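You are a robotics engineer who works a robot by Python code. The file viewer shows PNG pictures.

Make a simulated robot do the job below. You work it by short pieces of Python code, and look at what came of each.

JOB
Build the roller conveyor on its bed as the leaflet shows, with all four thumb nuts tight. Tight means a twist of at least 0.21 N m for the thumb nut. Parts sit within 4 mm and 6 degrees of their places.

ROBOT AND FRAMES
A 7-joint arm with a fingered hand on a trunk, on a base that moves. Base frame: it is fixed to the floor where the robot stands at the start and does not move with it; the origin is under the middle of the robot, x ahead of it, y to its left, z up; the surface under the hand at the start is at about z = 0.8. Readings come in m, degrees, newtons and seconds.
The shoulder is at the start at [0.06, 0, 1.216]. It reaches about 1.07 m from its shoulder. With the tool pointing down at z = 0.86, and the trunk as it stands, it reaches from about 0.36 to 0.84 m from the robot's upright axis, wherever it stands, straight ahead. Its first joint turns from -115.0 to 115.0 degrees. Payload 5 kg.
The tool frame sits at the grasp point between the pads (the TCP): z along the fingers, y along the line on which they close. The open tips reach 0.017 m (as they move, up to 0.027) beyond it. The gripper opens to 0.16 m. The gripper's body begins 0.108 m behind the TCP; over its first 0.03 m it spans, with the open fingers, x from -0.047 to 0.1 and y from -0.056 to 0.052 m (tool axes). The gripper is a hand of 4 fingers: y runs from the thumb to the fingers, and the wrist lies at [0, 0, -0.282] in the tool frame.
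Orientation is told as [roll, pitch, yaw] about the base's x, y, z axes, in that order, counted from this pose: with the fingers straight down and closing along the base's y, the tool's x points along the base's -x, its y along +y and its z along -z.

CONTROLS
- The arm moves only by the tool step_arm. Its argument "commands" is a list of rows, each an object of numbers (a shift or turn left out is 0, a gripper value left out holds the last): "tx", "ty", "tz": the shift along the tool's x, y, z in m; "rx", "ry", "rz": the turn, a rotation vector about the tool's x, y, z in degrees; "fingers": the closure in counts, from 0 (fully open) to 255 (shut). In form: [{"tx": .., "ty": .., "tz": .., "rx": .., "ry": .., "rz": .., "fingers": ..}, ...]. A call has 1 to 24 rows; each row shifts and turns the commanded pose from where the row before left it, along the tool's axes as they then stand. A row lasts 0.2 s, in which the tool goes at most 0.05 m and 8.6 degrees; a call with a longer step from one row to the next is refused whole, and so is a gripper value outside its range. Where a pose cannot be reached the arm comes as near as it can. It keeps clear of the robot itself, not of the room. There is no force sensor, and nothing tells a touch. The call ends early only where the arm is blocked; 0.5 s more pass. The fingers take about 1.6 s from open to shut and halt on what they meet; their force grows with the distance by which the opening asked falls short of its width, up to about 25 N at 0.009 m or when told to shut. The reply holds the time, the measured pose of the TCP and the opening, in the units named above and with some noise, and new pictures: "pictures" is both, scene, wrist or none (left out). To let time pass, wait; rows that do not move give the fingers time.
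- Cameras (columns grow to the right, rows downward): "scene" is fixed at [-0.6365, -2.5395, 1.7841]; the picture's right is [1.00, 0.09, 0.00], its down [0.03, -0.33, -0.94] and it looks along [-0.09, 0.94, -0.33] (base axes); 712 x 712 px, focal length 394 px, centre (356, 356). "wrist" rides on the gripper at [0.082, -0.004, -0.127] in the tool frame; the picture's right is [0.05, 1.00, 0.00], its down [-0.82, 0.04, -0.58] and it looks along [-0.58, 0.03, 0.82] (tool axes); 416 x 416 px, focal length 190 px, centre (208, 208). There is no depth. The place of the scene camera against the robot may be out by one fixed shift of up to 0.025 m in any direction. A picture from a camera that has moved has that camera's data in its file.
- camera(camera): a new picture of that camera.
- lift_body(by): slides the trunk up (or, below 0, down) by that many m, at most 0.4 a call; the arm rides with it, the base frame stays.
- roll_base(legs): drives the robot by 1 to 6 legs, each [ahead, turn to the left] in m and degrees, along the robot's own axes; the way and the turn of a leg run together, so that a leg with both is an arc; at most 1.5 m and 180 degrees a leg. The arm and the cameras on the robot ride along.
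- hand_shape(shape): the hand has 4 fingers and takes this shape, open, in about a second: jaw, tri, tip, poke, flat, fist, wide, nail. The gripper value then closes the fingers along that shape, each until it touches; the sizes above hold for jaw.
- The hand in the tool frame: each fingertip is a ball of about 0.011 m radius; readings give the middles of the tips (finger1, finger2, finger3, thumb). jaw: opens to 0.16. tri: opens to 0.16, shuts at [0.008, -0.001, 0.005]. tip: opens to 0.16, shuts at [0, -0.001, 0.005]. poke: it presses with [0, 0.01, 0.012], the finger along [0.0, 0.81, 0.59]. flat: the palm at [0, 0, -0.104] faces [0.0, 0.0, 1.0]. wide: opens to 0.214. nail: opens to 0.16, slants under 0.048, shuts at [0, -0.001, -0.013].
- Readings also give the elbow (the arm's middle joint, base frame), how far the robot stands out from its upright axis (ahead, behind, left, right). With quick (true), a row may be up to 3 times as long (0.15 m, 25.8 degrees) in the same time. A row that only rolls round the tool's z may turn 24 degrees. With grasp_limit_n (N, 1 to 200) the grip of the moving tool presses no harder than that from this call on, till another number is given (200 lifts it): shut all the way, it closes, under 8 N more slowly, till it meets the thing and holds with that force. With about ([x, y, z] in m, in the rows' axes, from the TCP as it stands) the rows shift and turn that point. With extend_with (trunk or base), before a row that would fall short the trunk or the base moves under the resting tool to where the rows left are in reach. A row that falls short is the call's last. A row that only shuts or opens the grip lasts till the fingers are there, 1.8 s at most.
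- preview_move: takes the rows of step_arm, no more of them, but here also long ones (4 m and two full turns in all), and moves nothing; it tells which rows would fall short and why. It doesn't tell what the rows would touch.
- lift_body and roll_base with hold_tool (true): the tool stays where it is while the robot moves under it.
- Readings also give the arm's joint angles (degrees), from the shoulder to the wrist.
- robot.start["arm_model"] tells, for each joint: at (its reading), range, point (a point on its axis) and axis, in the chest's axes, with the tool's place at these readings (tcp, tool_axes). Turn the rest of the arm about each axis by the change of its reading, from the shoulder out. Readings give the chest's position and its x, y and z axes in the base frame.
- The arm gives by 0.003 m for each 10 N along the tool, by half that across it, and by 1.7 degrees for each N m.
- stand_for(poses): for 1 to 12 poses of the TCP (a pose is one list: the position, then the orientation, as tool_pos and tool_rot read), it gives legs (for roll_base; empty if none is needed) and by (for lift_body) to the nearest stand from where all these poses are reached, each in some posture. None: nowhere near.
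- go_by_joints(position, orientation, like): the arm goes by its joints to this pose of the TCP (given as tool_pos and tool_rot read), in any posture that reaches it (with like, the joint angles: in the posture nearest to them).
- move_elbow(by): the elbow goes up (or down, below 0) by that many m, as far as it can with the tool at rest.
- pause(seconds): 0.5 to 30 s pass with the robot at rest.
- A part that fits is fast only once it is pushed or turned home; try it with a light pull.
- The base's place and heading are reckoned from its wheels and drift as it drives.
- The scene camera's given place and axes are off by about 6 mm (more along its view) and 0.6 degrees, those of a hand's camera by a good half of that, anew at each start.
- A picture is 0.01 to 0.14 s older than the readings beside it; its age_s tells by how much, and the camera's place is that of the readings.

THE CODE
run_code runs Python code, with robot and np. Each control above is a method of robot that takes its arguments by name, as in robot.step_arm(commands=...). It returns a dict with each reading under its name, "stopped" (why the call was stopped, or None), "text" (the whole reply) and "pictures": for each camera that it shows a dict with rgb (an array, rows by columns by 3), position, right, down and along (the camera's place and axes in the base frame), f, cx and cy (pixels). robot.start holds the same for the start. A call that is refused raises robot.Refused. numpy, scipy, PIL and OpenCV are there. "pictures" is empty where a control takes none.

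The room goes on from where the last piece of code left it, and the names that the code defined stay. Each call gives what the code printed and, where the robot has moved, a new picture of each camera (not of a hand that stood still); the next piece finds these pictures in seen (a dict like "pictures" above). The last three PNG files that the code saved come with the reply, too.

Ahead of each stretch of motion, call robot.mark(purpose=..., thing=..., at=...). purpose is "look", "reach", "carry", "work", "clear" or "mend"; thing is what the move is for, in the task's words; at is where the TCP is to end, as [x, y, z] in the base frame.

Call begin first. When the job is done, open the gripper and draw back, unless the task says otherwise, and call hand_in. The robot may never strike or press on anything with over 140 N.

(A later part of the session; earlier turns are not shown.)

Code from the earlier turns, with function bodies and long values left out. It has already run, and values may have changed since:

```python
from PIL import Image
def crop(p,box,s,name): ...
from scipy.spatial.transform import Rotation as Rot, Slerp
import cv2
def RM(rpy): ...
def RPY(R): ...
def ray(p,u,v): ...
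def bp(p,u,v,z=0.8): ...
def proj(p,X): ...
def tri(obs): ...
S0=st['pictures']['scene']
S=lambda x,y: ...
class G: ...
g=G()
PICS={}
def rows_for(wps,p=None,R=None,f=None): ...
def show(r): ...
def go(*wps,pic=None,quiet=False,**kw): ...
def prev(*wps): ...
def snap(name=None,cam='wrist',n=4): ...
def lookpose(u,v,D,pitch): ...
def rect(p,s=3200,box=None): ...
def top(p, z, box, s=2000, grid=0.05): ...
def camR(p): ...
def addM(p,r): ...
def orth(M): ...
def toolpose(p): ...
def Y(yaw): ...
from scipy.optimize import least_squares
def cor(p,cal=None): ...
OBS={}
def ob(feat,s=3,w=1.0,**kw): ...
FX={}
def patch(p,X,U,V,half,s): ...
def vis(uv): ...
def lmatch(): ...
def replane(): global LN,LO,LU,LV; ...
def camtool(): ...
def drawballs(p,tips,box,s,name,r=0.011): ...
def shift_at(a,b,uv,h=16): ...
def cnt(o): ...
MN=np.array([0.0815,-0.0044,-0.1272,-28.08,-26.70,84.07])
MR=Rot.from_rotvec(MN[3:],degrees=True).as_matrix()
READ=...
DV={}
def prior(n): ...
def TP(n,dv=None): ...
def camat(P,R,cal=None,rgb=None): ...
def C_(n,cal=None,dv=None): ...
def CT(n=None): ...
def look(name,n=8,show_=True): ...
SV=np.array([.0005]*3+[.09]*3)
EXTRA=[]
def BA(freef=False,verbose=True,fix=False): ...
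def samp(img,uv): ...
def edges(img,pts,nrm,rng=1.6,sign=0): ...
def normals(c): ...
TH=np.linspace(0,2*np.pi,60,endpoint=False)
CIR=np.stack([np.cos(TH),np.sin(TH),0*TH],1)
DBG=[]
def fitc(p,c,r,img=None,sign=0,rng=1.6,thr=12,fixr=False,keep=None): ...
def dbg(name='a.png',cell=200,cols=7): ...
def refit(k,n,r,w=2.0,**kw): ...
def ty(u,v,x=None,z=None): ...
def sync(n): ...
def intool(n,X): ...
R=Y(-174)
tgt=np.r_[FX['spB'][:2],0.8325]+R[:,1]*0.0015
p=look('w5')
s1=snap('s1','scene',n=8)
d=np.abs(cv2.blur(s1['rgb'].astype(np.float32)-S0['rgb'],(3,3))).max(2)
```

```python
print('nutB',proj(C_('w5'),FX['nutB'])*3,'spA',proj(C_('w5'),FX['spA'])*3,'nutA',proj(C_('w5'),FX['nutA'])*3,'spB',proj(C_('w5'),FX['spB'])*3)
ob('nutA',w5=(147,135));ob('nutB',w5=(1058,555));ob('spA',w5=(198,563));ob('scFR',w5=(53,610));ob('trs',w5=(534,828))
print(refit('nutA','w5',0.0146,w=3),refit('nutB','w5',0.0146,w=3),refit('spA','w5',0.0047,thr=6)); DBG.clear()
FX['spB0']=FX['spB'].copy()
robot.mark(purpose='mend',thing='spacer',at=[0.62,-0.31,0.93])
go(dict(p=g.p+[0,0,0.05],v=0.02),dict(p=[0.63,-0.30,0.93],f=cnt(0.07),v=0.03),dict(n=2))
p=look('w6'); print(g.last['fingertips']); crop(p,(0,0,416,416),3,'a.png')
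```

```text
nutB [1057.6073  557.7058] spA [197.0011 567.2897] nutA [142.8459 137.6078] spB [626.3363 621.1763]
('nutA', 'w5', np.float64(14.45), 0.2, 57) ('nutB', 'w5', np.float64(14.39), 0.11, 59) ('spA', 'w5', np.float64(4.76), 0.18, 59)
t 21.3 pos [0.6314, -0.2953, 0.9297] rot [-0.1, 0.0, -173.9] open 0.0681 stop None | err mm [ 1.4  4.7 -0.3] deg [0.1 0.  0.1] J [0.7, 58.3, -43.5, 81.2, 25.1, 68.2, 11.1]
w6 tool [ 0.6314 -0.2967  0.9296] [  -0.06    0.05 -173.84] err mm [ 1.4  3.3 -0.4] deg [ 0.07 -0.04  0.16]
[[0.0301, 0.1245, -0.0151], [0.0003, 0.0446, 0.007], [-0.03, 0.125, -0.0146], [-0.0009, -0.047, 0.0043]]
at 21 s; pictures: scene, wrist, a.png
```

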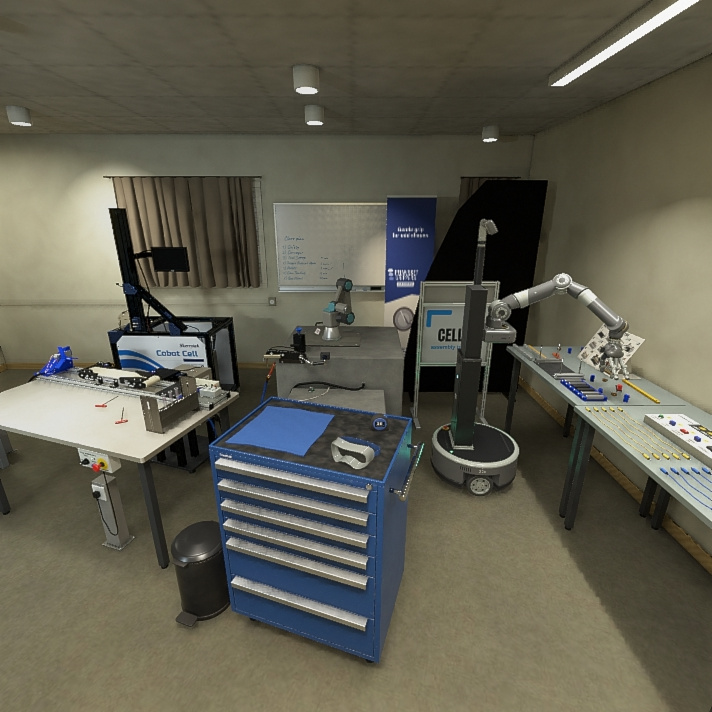

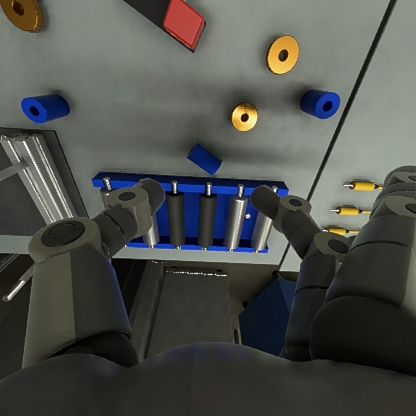

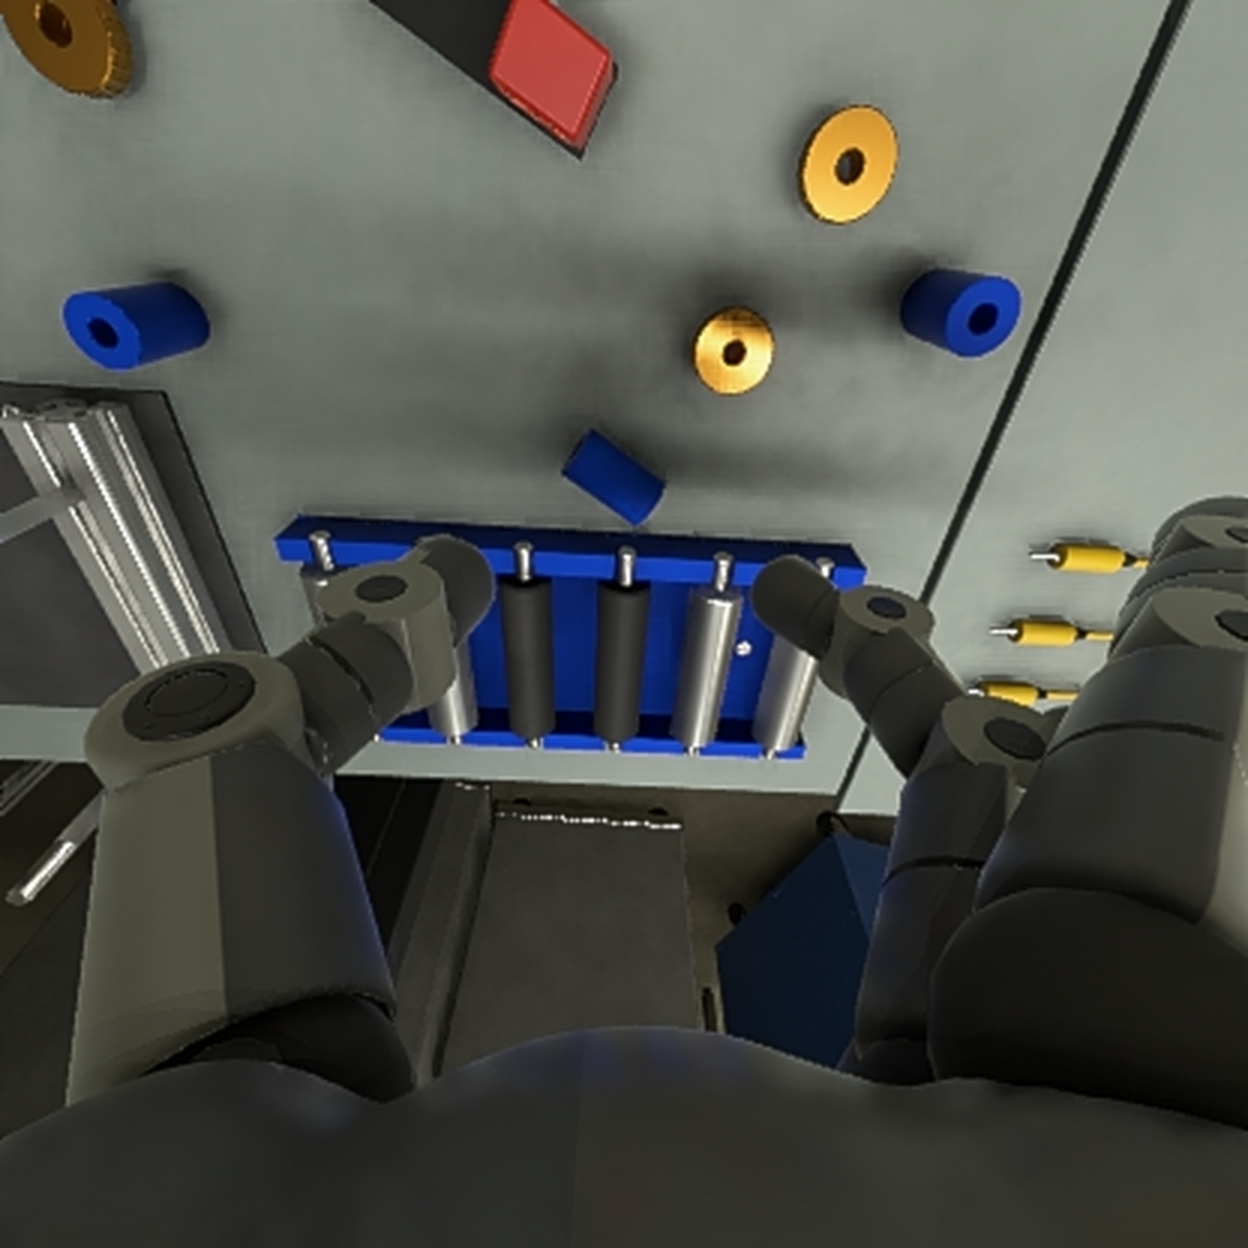

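```python
ob('nutB',w6=(735,352));ob('nutC',w6=(850,166));ob('spA',w6=(102,331));ob('spC',w6=(983,317));ob('stNR',w6=(16,897))
ob('trs2',w0=(457,400),w6=(743,648))
ob('trayFL',w3=(603,540),w4=(447,652),w5=(399,781),w6=(279,558)); ob('trayFLo',w3=(602,520),w4=(447,632),w5=(396,759),w6=(276,539)); ob('trayFRo',w4=(1047,661),w6=(867,565))
for k in ['trayFL']: OBS.pop(k)
print(refit('nutB','w6',0.0146,w=3),refit('nutC','w6',0.0146,w=3),refit('spA','w6',0.0047,thr=6),refit('spC','w6',0.0047,thr=6),refit('spC','w3',0.0047,thr=6)); DBG.clear()
BA(verbose=['nut','sp','tr','st'])
def blue(rgb):
    a=rgb.astype(np.float32); return 100*(a[...,2]-(a[...,0]+a[...,1])/2)/(a.sum(2)/3+40)
def cylsil(p,c,ax,r,L,m=70):
    ax=ax/np.linalg.norm(ax); a=np.cross(ax,[0.3,0.5,0.81]); a/=np.linalg.norm(a); b=np.cross(ax,a)
    ring=r*(CIR[:,:1]*a+CIR[:,1:2]*b); return proj(p,np.vstack([c+ring+ax*L/2,c+ring-ax*L/2]))
NA=np.stack([np.cos(np.linspace(0,2*np.pi,720,endpoint=False)),np.sin(np.linspace(0,2*np.pi,720,endpoint=False))],1)
from scipy.spatial import ConvexHull
def hullpts(q,m=90):
    h=q[ConvexHull(q).vertices]; h=np.vstack([h,h[:1]]); s=np.r_[0,np.cumsum(np.linalg.norm(np.diff(h,axis=0),axis=1))]
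    t=np.linspace(0,s[-1],m,endpoint=False); return np.stack([np.interp(t,s,h[:,0]),np.interp(t,s,h[:,1])],1)
def hulldist(q,e):
    eq=ConvexHull(q).equations; return (e@eq[:,:2].T+eq[:,2]).max(1)
def fitsil(items,x0,pri=None,rng=3,thr=8,scale=1e-3):
    """items: list of (cam, img, model(x)->image points, keep or None)"""
    x=np.array(x0,float)
    for it in range(5):
        E=[]
        for p,img,mod,keep in items:
            q=hullpts(mod(x)); n=normals(q); off,m=edges(img,q,n,rng if it<2 else 1.2,-1); ok=(m>thr)&(q.min(1)>2)&(q.max(1)<414)
            if keep: ok&=keep(q)
            E.append((q+off[:,None]*n)[ok])
        s=least_squares(lambda y:np.concatenate([hulldist(i[2](y),e) for i,e in zip(items,E)]+([np.array(pri(y))] if pri else [])),x,loss='cauchy',f_scale=0.3,x_scale=scale); x=s.x
    for i,e in zip(items,E): DBG.append((i[0]['rgb'],hullpts(i[2](x)),e))
    return x,float(np.sqrt(np.median(s.fun**2)))
# standing spacer size
its=[(C_(n),blue(PICS[n]['rgb']),(lambda x,n=n:cylsil(C_(n),np.r_[x[0],x[1],(x[2]+x[3])/2],np.array([0,0,1.]),x[4],x[2]-x[3])),None) for n in ['w3','w4','w5','w6']]
x,e=fitsil(its,[*FX['spA'],0.803,0.0115]); print('spA',x,e); ZT=x[3]; SR=x[4]; SL=x[2]-x[3]
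p=C_('w6'); c=bp(p,614/3,477/3,ZT+SR); d=bp(p,651/3,505/3,ZT+SR)-bp(p,577/3,449/3,ZT+SR); an=np.arctan2(d[1],d[0])
x,e=fitsil([(p,blue(p['rgb']),lambda x:cylsil(p,np.r_[x[0],x[1],ZT+SR],np.array([np.cos(x[2]),np.sin(x[2]),0]),SR,SL),None)],[c[0],c[1],an],scale=[1e-3,1e-3,.02]); print(x,np.degrees(x[2]),e)
LY=x; dbg('a.png',250,5)
Image.fromarray(top(p,0.815,(0.53,0.76,-0.43,-0.17),4500,0.02)).save('b.png')
```

```text
('nutB', 'w6', np.float64(14.55), 0.14, 58) ('nutC', 'w6', np.float64(14.55), 0.11, 60) ('spA', 'w6', np.float64(4.44), 0.11, 60) ('spC', 'w6', np.float64(4.61), 0.07, 60) ('spC', 'w3', np.float64(4.37), 0.09, 60)
cal [ 1.519  -0.2199  3.1671] [-0.1919 -0.4941 -0.1602 -0.001 ] sd [0.42 0.92 0.69] [0.07 0.07 0.07 0.02] rms 0.61 cam in tool [ 0.0799 -0.0028 -0.1245]
nutA [ 0.7297 -0.1103  0.8164] [0.5 0.3 1.3] {'w0': [0.2, 0.1], 'w1': [0.0, -0.0], 'w2': [0.3, 0.0], 'w3': [-0.0, -0.0], 'w4': [0.0, 0.0], 'w5': [-0.0, -0.0]}
nutB [ 0.6749 -0.3315  0.8155] [0.4 0.5 1.3] {'w0': [-0.0, 0.1], 'w1': [-0.1, 0.1], 'w2': [-0.0, -0.0], 'w3': [-0.0, 0.0], 'w4': [0.0, 0.0], 'w5': [0.0, 0.0], 'w6': [0.0, -0.0]}
nutC [ 0.7348 -0.3539  0.8156] [0.5 0.6 1.4] {'w0': [0.3, 0.0], 'w1': [0.3, 0.1], 'w2': [0.1, 0.1], 'w3': [-0.0, 0.0], 'w4': [0.0, -0.0], 'w6': [0.0, 0.0]}
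spA [ 0.6512 -0.1142  0.8412] [0.4 0.3 1.3] {'w0': [-0.1, -0.1], 'w1': [0.2, -0.0], 'w2': [-0.3, -0.1], 'w3': [0.2, 0.3], 'w4': [-0.1, -0.2], 'w5': [0.0, 0.0], 'w6': [-0.0, -0.1]}
spB [ 0.6523 -0.2146  0.8412] [0.4 0.4 1.4] {'w0': [0.1, -0.2], 'w1': [-0.3, -0.3], 'w2': [-0.2, 0.1], 'w3': [0.1, -0.1], 'w4': [-0.1, 0.0]}
spC [ 0.7016 -0.4051  0.8405] [0.5 0.9 1.5] {'w0': [-0.4, -0.5], 'w1': [-0.6, 0.2], 'w2': [-0.4, 0.0], 'w3': [0.0, -0.1], 'w6': [-0.1, -0.0]}
stNR [ 0.4641 -0.0876  0.939 ] [0.4 0.4 1.2] {'w0': [-0.1, 0.1], 'w1': [0.2, -0.1], 'w2': [-0.0, 0.1], 'w3': [-0.3, -0.3], 'w6': [0.2, 0.4]}
stFR [ 0.5842 -0.0746  0.9374] [0.5 0.4 1.2] {'w0': [1.1, 0.5], 'w1': [0.0, 0.4], 'w2': [-0.1, 0.4], 'w3': [-0.6, 0.1], 'w4': [0.4, -0.1]}
stNL [0.4351 0.2005 0.9396] [0.5 0.6 1.8] {'w1': [0.1, -0.0], 'w2': [0.0, 0.1]}
stFL [0.556  0.2127 0.9343] [0.6 0.6 2.2] {'w1': [0.1, -0.1], 'w2': [0.0, 0.1]}
trs [ 0.5106 -0.1958  0.8049] [0.6 0.4 1.4] {'w0': [0.1, 0.0], 'w3': [0.2, 0.2], 'w4': [0.2, -0.0], 'w5': [-0.3, -0.1]}
trs2 [ 0.5298 -0.3781  0.8051] [0.7 0.8 1.7] {'w0': [0.4, -0.1], 'w6': [0.2, 0.0]}
trayFLo [ 0.5697 -0.1474  0.8242] [0.7 0.5 1.5] {'w3': [0.2, -0.1], 'w4': [-0.2, 0.4], 'w5': [-0.2, -0.1], 'w6': [0.3, -0.1]}
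trayFRo [ 0.5992 -0.4129  0.8253] [1.1 1.5 2.1] {'w4': [0.2, -0.4], 'w6': [-0.2, 0.4]}
spA [ 0.6514 -0.1144  0.8415  0.8024  0.0114] 0.12550217235569283
[ 0.6179 -0.2929 -2.063 ] -118.20115768835709 0.23815109076478372
at 21 s; pictures: a.png, b.png
```

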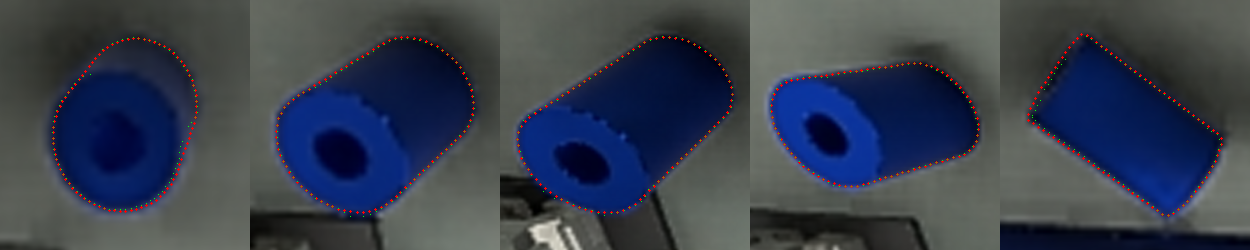

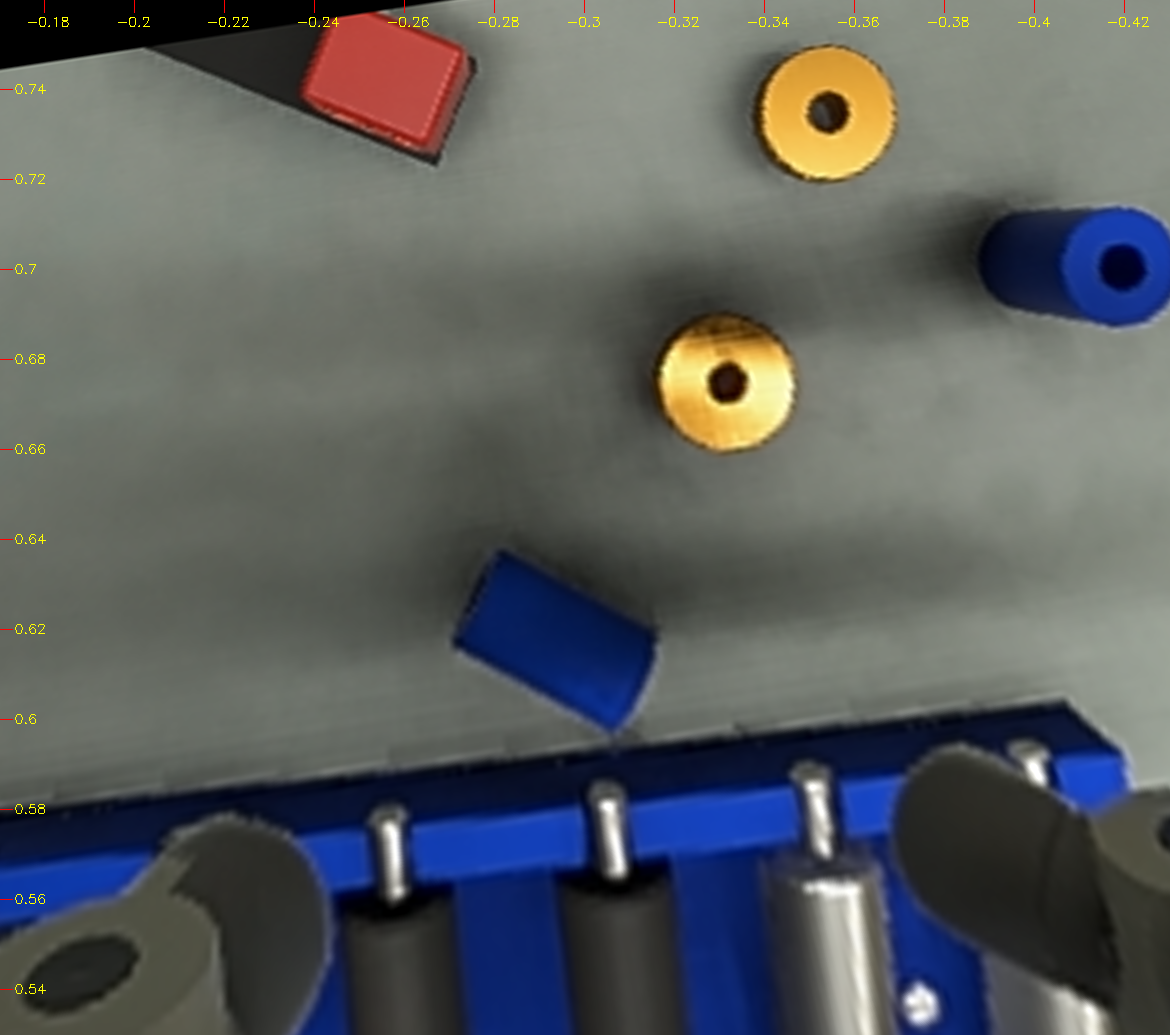

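```python
sync('w6'); R=Y(-174)
tgt=np.r_[FX['spC'][:2],0.8325]+R[:,1]*0.001
robot.mark(purpose='reach',thing='spacer',at=tgt.tolist())
go(dict(p=tgt+[0,0,0.05],R=R,v=0.03),dict(p=tgt+[0,0,0.025],v=0.0125),dict(p=tgt,v=0.009),dict(n=1))
p=look('w7'); print(g.last['fingertips'],intool('w7',FX['spC'])); crop(p,(0,0,416,416),3,'a.png')
```

```text
t 23.9 pos [0.7006, -0.4081, 0.8324] rot [0.3, 0.0, -174.4] open 0.0687 stop None | err mm [-1.1 -2.  -0.1] deg [-0.3 -0.  -0.4] J [20.4, 83.6, -40.6, 36.7, 20.7, 81.1, 16.2]
w7 tool [ 0.7007 -0.408   0.8319] [   0.3     0.04 -174.39] err mm [-1.  -1.9 -0.6] deg [-0.3  -0.07 -0.39]
[[0.0301, 0.1245, -0.0151], [0.0003, 0.0446, 0.007], [-0.03, 0.125, -0.0146], [-0.0009, -0.047, 0.0043]] [ 0.0012 -0.0027 -0.0086]
at 24 s; pictures: scene, wrist, a.png
```

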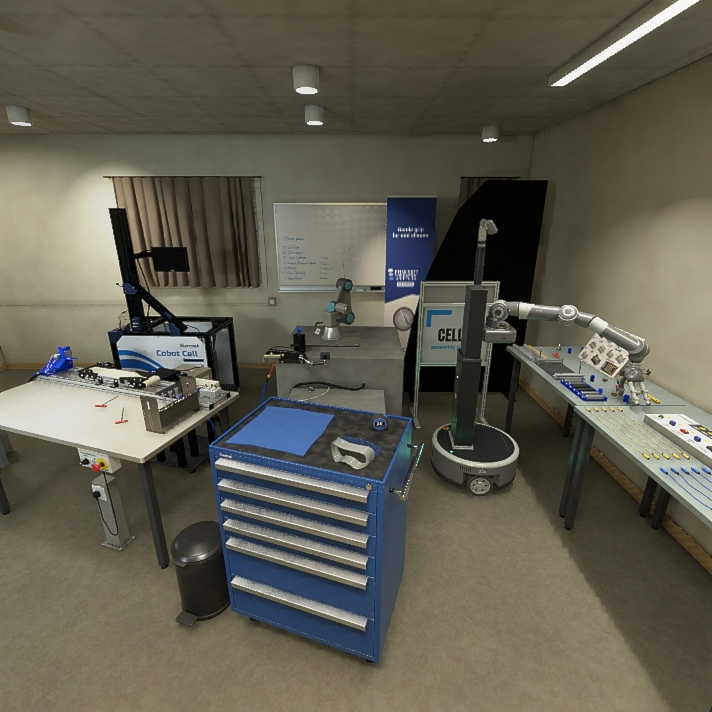

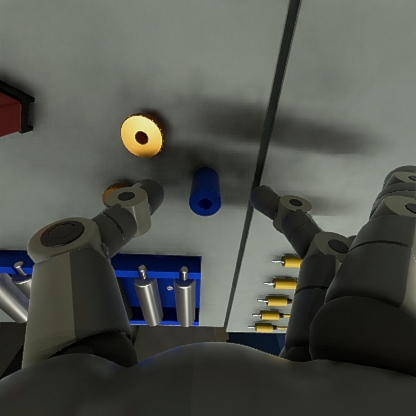

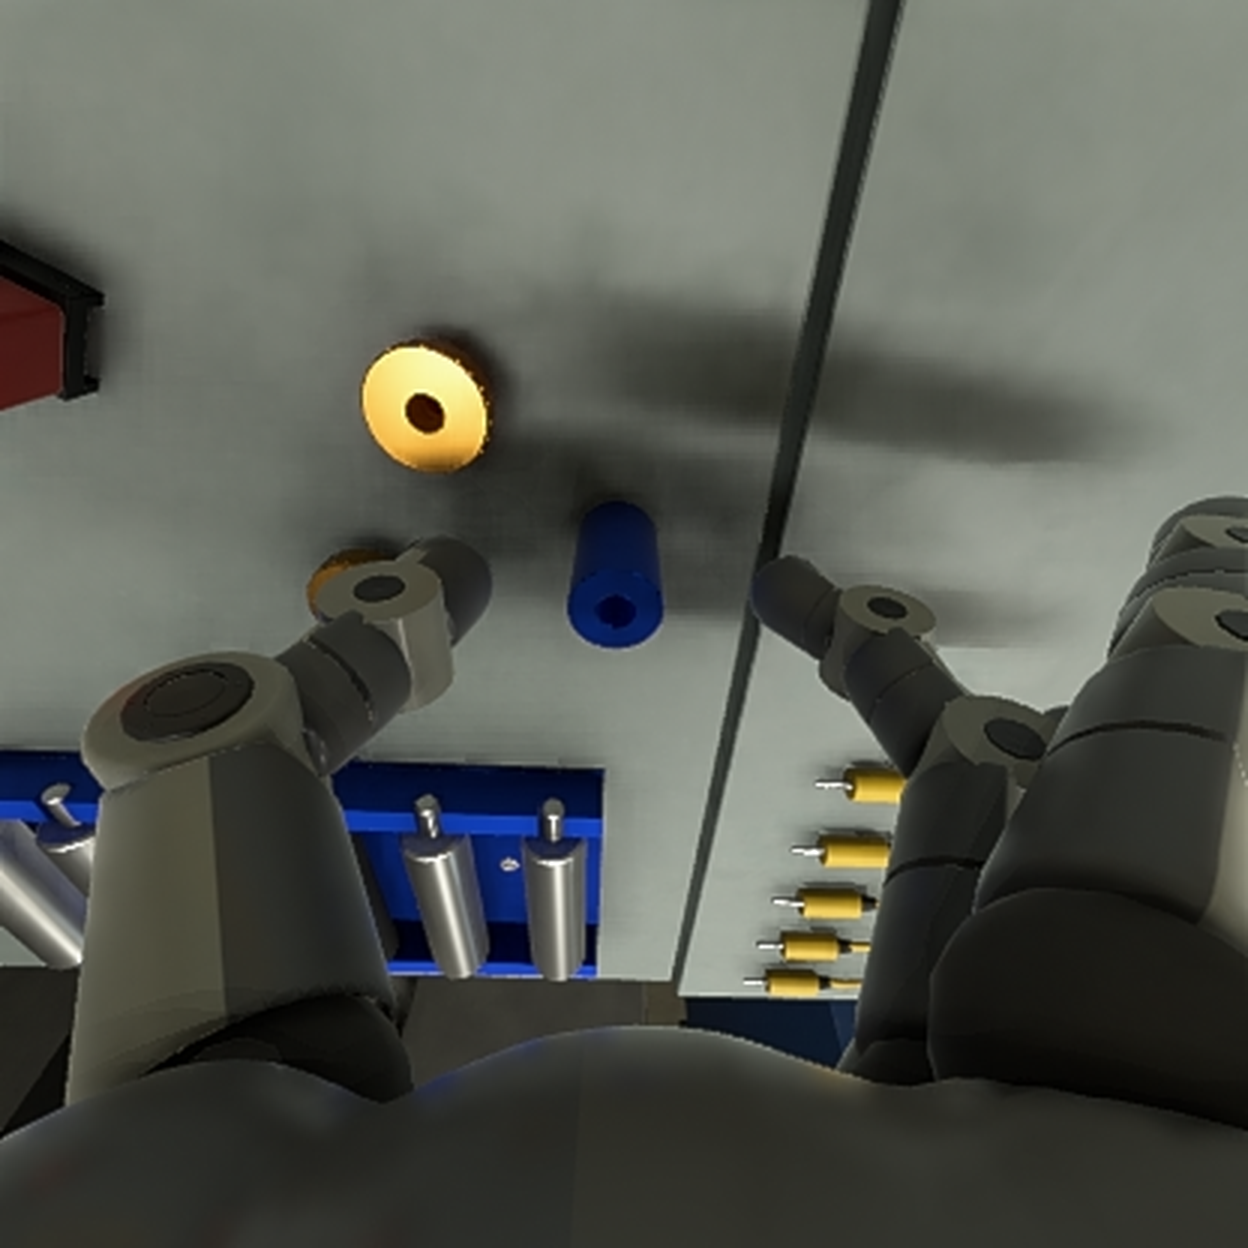

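```python
ob('nutC',w7=(425,412));ob('spC',w7=(615,610));ob('trs2',w7=(509,864));ob('trayFRo',w7=(602,818))
print(refit('nutC','w7',0.0146,w=3),refit('spC','w7',0.0047,thr=5))
for k in [k for k in OBS if k[:2]=='L_']:
    OBS[k]={n:(u,v,1.0) for n,(u,v,w) in OBS[k].items()}
BA(verbose=['spC'])
def fitstand(n,c0):
    p=C_(n); x,e=fitsil([(p,blue(p['rgb']),lambda x:cylsil(p,np.r_[x[0],x[1],ZT+SL/2],np.array([0,0,1.]),SR,SL),None)],c0[:2]); return np.r_[x,ZT+SL],e
X,e=fitstand('w7',FX['spC']); print(X,e,intool('w7',X),intool('w7',FX['spC']))
sync('w7'); d=intool('w7',X)
go(dict(p=g.p+g.R@np.array([d[0],d[1]+0.001,0]),R=Y(-174),f=cnt(0.04),n=4),dict(n=2))
p=look('w8'); print(g.last['fingertips']); X,e=fitstand('w8',X); print(intool('w8',X)); crop(p,(138,138,278,278),7,'a.png'); DBG.clear()
```

```text
('nutC', 'w7', np.float64(14.55), 0.12, 60) ('spC', 'w7', np.float64(4.71), 0.13, 57)
cal [ 1.468  -0.4069  3.279 ] [-0.1925 -0.4857 -0.1455 -0.0014] sd [0.41 0.93 0.71] [0.07 0.06 0.06 0.02] rms 0.61 cam in tool [ 0.08   -0.0029 -0.1243]
spC [ 0.7016 -0.4055  0.8402] [0.5 0.5 1.2] {'w0': [-0.5, -0.5], 'w1': [-0.7, 0.2], 'w2': [-0.4, 0.1], 'w3': [0.1, -0.1], 'w6': [-0.1, 0.0], 'w7': [-0.0, -0.0]}
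[ 0.703  -0.4051  0.8415] 0.2067136300182144 [ 0.0026 -0.0021 -0.0099] [ 0.0013 -0.0019 -0.0086]
t 25.6 pos [0.7046, -0.4056, 0.8324] rot [-0.3, 0.1, -173.9] open 0.0377 stop None | err mm [1.5 0.6 0.8] deg [ 0.3 -0.1  0.1] J [20.9, 84.3, -40.5, 34.9, 20.2, 82.4, 15.9]
w8 tool [ 0.7037 -0.4064  0.8322] [  -0.19    0.04 -173.88] err mm [ 0.6 -0.3  0.6] deg [ 0.19 -0.02  0.12]
[[0.0305, 0.1232, -0.0127], [0.0013, 0.0259, 0.0057], [-0.0305, 0.1225, -0.0116], [0.0006, -0.0308, 0.0035]]
[-0.0008 -0.0001 -0.0093]
at 26 s; pictures: scene, wrist, a.png
```

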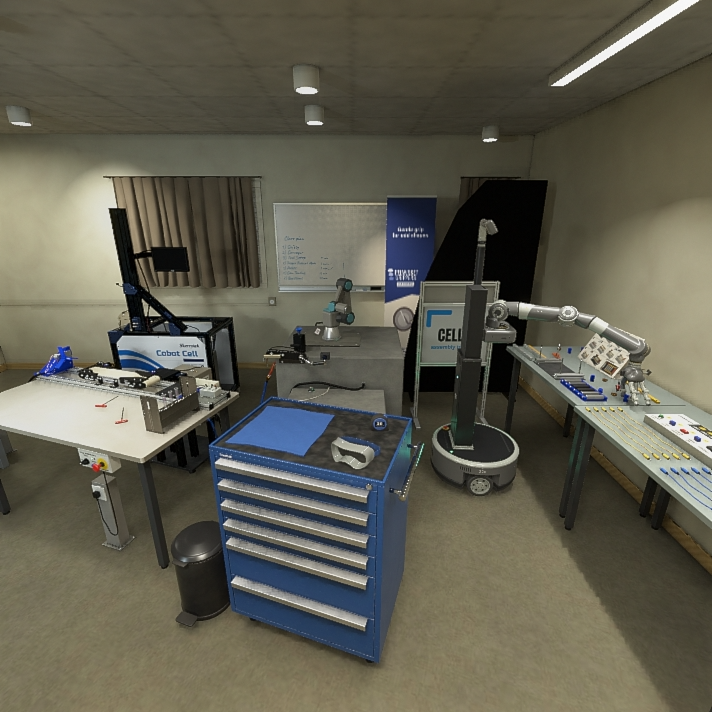

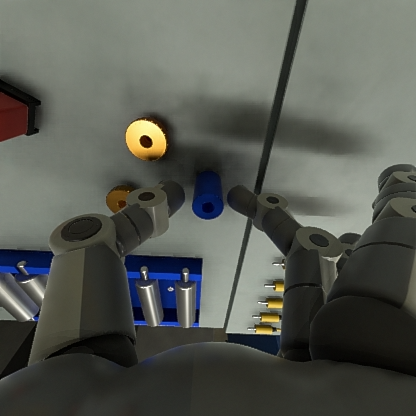

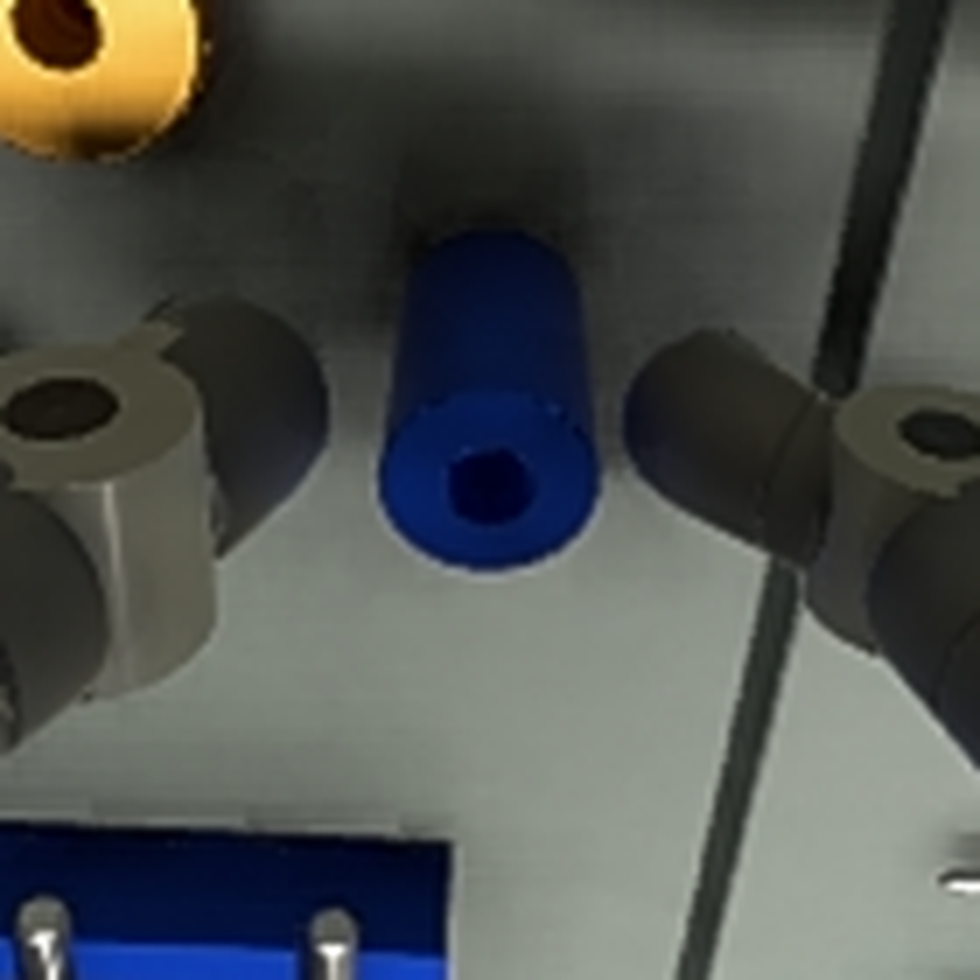

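```python
def grip(f,**kw):
    r=robot.step_arm(commands=[dict(fingers=float(f))],**kw); g.last=r; g.f=f; show(r); print(r['fingertips']); return r
grip(255,grasp_limit_n=6)
p=look('w9'); crop(p,(138,138,278,278),7,'a.png')
def fitheld(n,x0,L=None,r=None,pri=None):
    c=CT(); L=L or SL; r=r or SR
    x,e=fitsil([(c,blue(PICS[n]['rgb']),lambda x:cylsil(c,x[:3],np.array([x[3],x[4],1.]),r,L),None)],x0,pri=pri or (lambda y:[(y[2]-x0[2])/0.0005,(y[3]-x0[3])/0.05]),scale=[1e-3]*3+[.02]*2)
    return x,e
print(fitheld('w8',[0,0,0.0103,0,0]),fitheld('w9',[0,0,0.0103,0,0])); dbg('b.png',400,2)
```

```text
t 27.1 pos [0.7045, -0.4056, 0.8323] rot [-0.3, 0.1, -173.9] open 0.0193 stop None | err mm [1.4 0.6 0.7] deg [ 0.3 -0.1  0.1] J [20.9, 84.3, -40.5, 34.9, 20.2, 82.4, 15.9]
[[0.0301, 0.1136, -0.0077], [0.0001, 0.0187, 0.0061], [-0.0304, 0.114, -0.0066], [-0.0001, -0.0247, 0.0037]]
w9 tool [ 0.7036 -0.4064  0.8321] [  -0.19    0.05 -173.88] err mm [ 0.5 -0.3  0.5] deg [ 0.19 -0.02  0.12]
(array([-0.001 ,  0.    ,  0.0104, -0.008 ,  0.002 ]), 0.08291280743497964) (array([-0.0012, -0.0016,  0.0103,  0.0016, -0.0029]), 0.09522454954864656)
Traceback (most recent call last):
  File "code25", line 10, in <module>
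    print(fitheld('w8',[0,0,0.0103,0,0]),fitheld('w9',[0,0,0.0103,0,0])); dbg('b.png',400,2)
                                                                          ~~~^^^^^^^^^^^^^^^
  File "code18", line 91, in dbg
    a=(np.arange(cell)+.5)/s-h; im=np.clip(samp(rgb,np.stack(np.meshgrid(ce[0]+a,ce[1]+a),-1)),0,255).astype(np.uint8)
                                           ~~~~^^^^^^^^^^^^^^^^^^^^^^^^^^^^^^^^^^^^^^^^^^^^^^^
  File "code18", line 62, in samp
    return cv2.remap(img.astype(np.float32),uv[...,0],uv[...,1],cv2.INTER_CUBIC)
                     ^^^^^^^^^^
AttributeError: 'NoneType' object has no attribute 'astype'
at 27 s; pictures: scene, wrist, a.png
```

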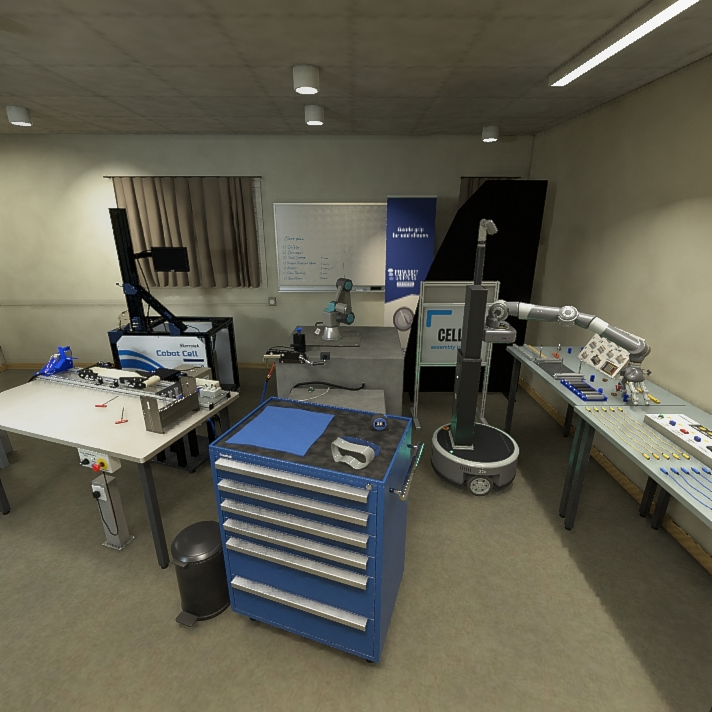

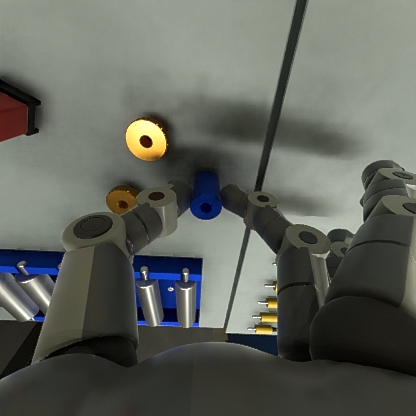

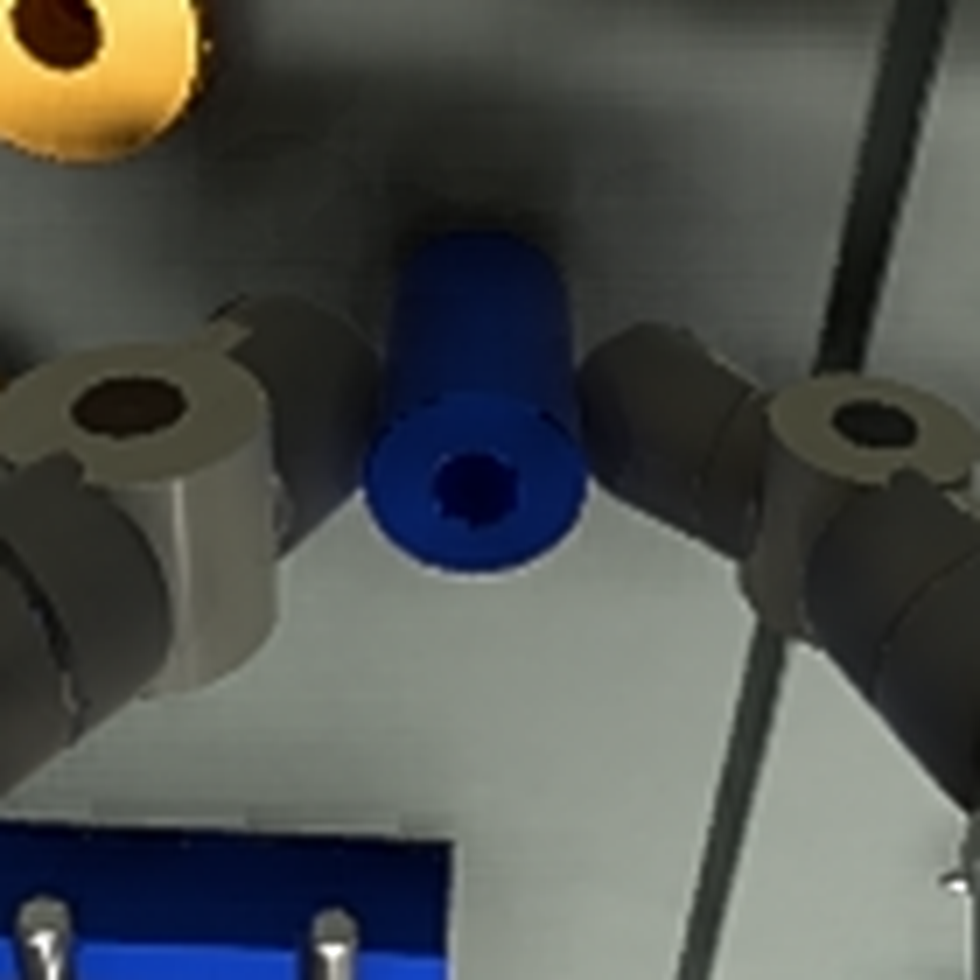

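```python
DBG.clear()
def fitheld(n,x0,L=None,r=None,pri=None,keep=None):
    c=CT(n); L=L or SL; r=r or SR
    x,e=fitsil([(c,blue(PICS[n]['rgb']),lambda x:cylsil(c,x[:3],np.array([x[3],x[4],1.]),r,L),keep)],x0,pri=pri or (lambda y:[(y[2]-x0[2])/0.0005,(y[3]-x0[3])/0.05]),scale=[1e-3]*3+[.02]*2)
    return x,e
H=np.array([-0.0012,-0.0016,0.0103])
R=Y(-174); tgt=np.r_[FX['stNR'][:2],0]-R@np.r_[H[:2],0]
robot.mark(purpose='carry',thing='spacer',at=[tgt[0],tgt[1],0.87])
sync('w9'); 
go(dict(p=g.p+[0,0,0.03],v=0.01),dict(p=[0.66,-0.35,0.95],R=R,v=0.04),dict(p=[0.53,-0.19,1.01],v=0.045),dict(p=tgt+[0.005,-0.01,1.005],v=0.035),dict(p=tgt+[0,0,1.002],v=0.006),dict(n=1),grasp_limit_n=10)
p=look('w10'); crop(p,(0,0,416,416),3,'a.png'); crop(p,(168,138,248,238),10,'b.png'); print(fitheld('w10',[*H,0,0]),proj(C_('w10'),FX['stNR']))
```

```text
t 30.9 pos [0.4667, -0.087, 1.0018] rot [-0.1, -0.2, -174.0] open 0.0185 stop None | err mm [ 1.2  2.  -0.2] deg [ 0.1  0.2 -0. ] J [-38.9, 28.7, -58.5, 126.3, 22.5, 51.2, 26.6]
w10 tool [ 0.4666 -0.0882  1.0017] [  -0.04   -0.22 -173.95] err mm [ 1.2  0.8 -0.3] deg [0.02 0.22 0.05]
(array([-0.0016, -0.0015,  0.0103, -0.    , -0.0074]), 0.1660362027888247) [207.6138 168.5225]
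at 31 s; pictures: scene, wrist, a.png, b.png
```

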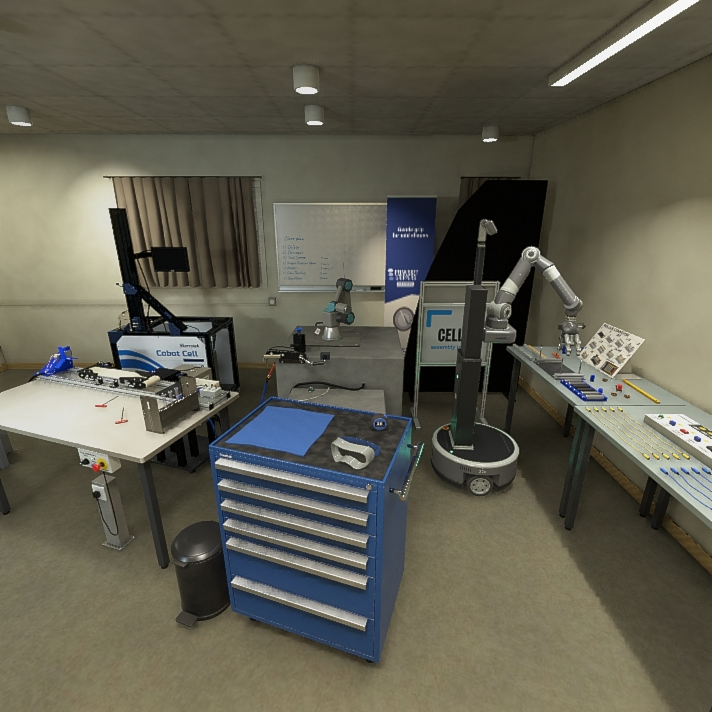

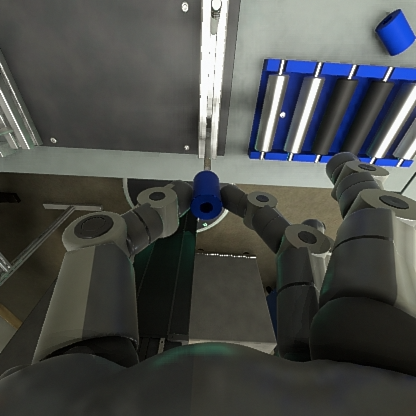

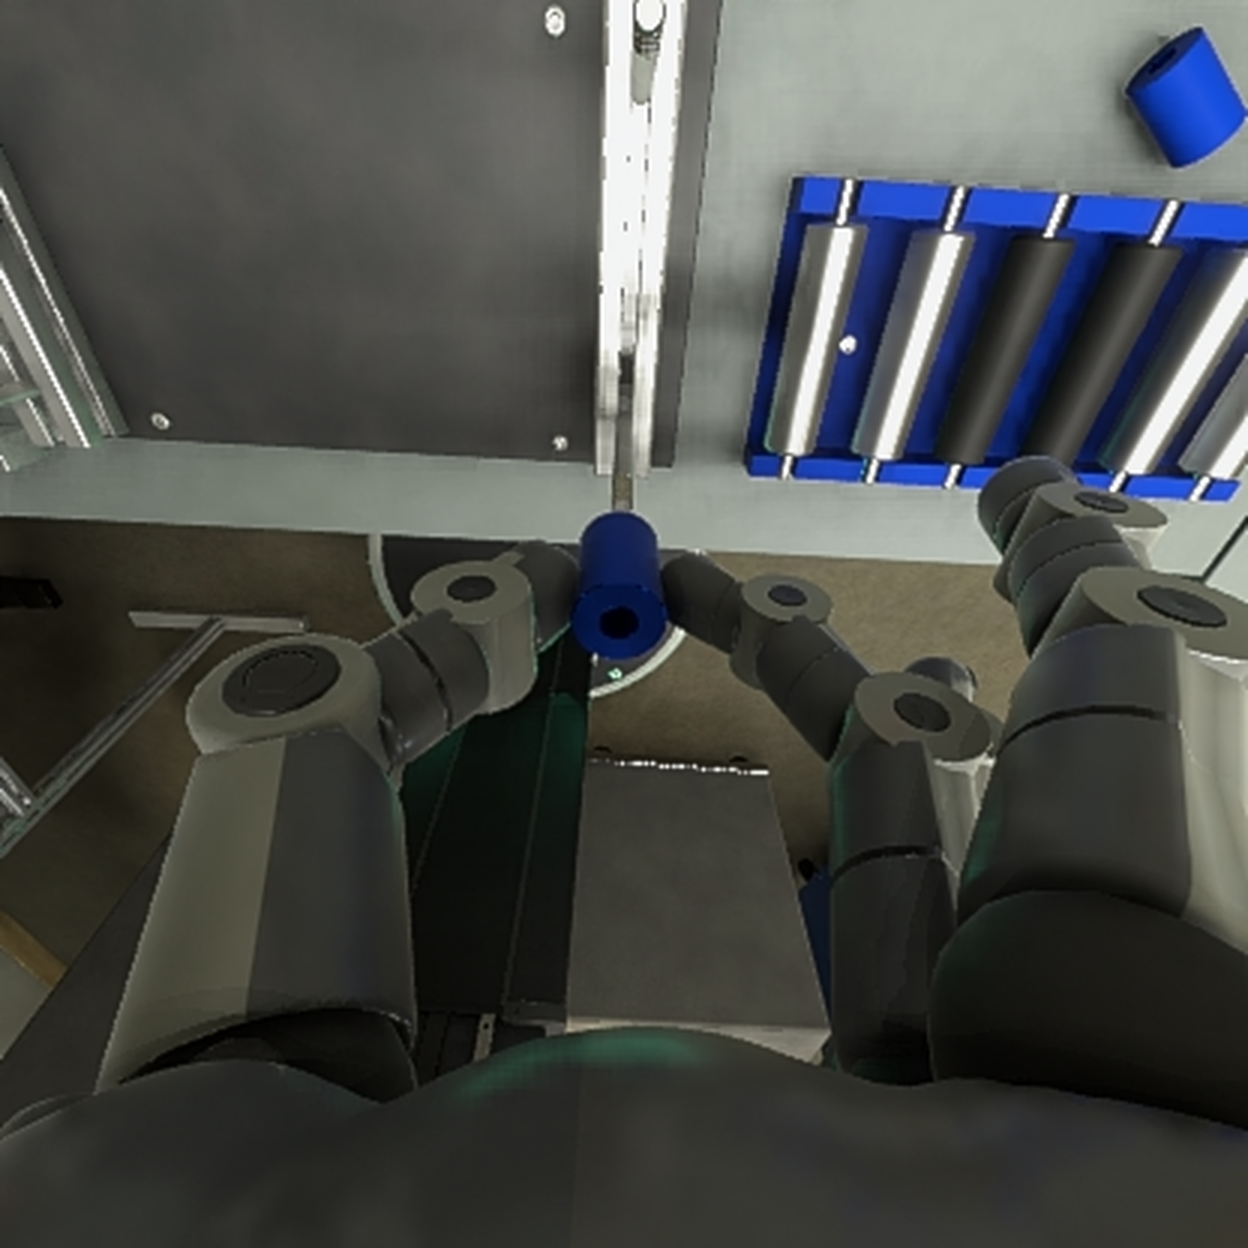

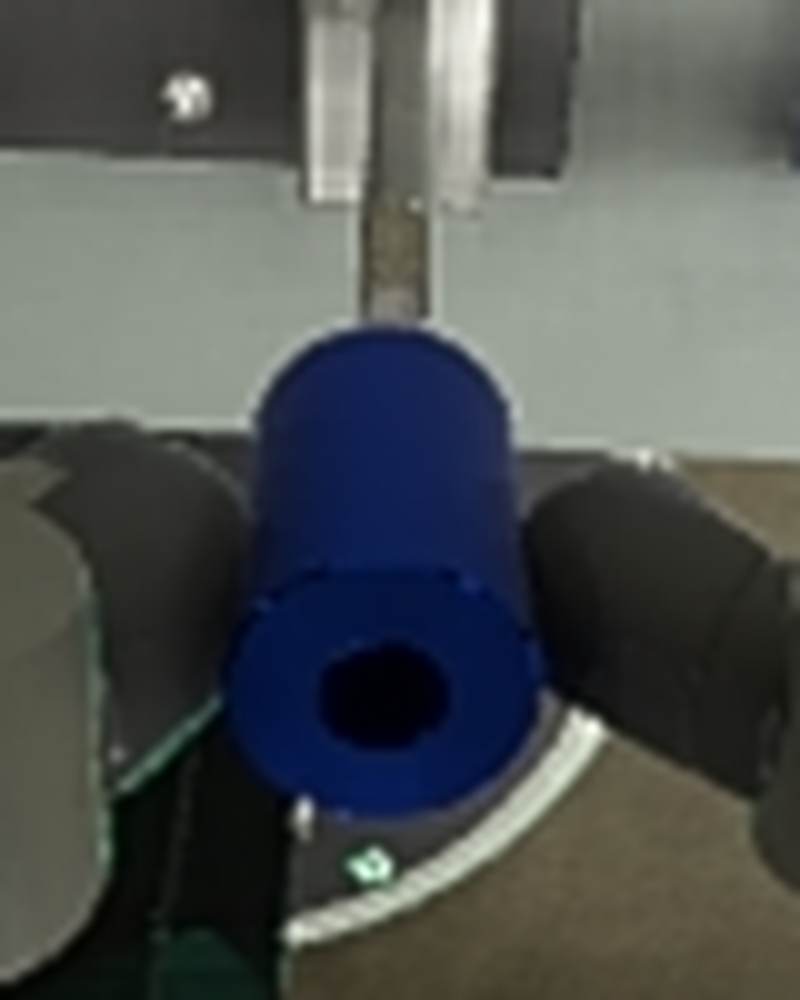

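```python
DBG.clear()
ob('scFR',w10=(555,21));ob('scNR',w10=(560,442));ob('scNL',w10=(160,421));ob('trs',w10=(848,345));ob('stFR',w10=(649,14));ob('bedNR',w10=(673,467));ob('trayFLo',w10=(795,177))
BA(verbose=['st'])
def strip(n,k,z0=0.83,z1=0.95,half=0.012,s=7000):
    p=C_(n); X=FX[k]; d=X[:2]-p['position'][:2]; d/=np.linalg.norm(d); l=np.array([d[1],-d[0],0])
    zs=z1-(np.arange(int((z1-z0)*s))+.5)/s; a=(np.arange(int(2*half*s))+.5)/s-half
    P=np.r_[X[:2],0]+zs[:,None,None]*np.array([0,0,1.])+a[None,:,None]*l
    im=np.clip(samp(p['rgb'],proj(p,P)),0,255).astype(np.uint8)
    return im,a,zs,l
def strips(lst,name,**kw):
    t=[]
    for n,k in lst:
        im,a,zs,l=strip(n,k,**kw); im=im.copy()
        for r in(-.004,.004): im[::6,np.abs(a-r).argmin()]=(255,0,0)
        for z in np.arange(0.84,0.95,0.01): im[np.abs(zs-z).argmin(),:10]=(255,255,0)
        cv2.putText(im,n+k[2:],(12,14),0,0.5,(255,255,0),1); t+= [im,np.zeros((len(im),4,3),np.uint8)]
    Image.fromarray(np.hstack(t)).save(name)
strips([('w0','stNR'),('w1','stNR'),('w2','stNR'),('w3','stNR'),('w6','stNR'),('w10','stNR'),('w1','stNL'),('w2','stNL'),('w1','stFL')],'a.png')
strips([('w0','stFR'),('w1','stFR'),('w2','stFR'),('w3','stFR'),('w4','stFR'),('w5','stFR'),('w6','stFR'),('w10','stFR')],'b.png')
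```

```text
cal [ 1.3231 -0.4448  3.3421] [-0.1782 -0.4613 -0.1303 -0.0018] sd [0.38 0.88 0.69] [0.07 0.06 0.06 0.02] rms 0.88 cam in tool [ 0.08   -0.003  -0.1242]
stNR [ 0.4641 -0.0875  0.9386] [0.3 0.4 1.1] {'w0': [-0.1, 0.1], 'w1': [0.2, -0.0], 'w2': [-0.0, 0.1], 'w3': [-0.2, -0.2], 'w6': [0.2, 0.4]}
stFR [ 0.5843 -0.075   0.937 ] [0.4 0.3 1.1] {'w0': [0.9, 0.5], 'w1': [-0.1, 0.4], 'w2': [-0.1, 0.5], 'w3': [-0.2, 0.2], 'w4': [1.0, -0.0], 'w10': [-0.3, -0.1]}
stNL [0.4351 0.2006 0.9392] [0.5 0.5 1.8] {'w1': [0.1, -0.0], 'w2': [0.0, 0.1]}
stFL [0.556  0.2128 0.9339] [0.5 0.5 2.2] {'w1': [0.1, -0.1], 'w2': [0.0, 0.1]}
at 31 s; pictures: a.png, b.png
```

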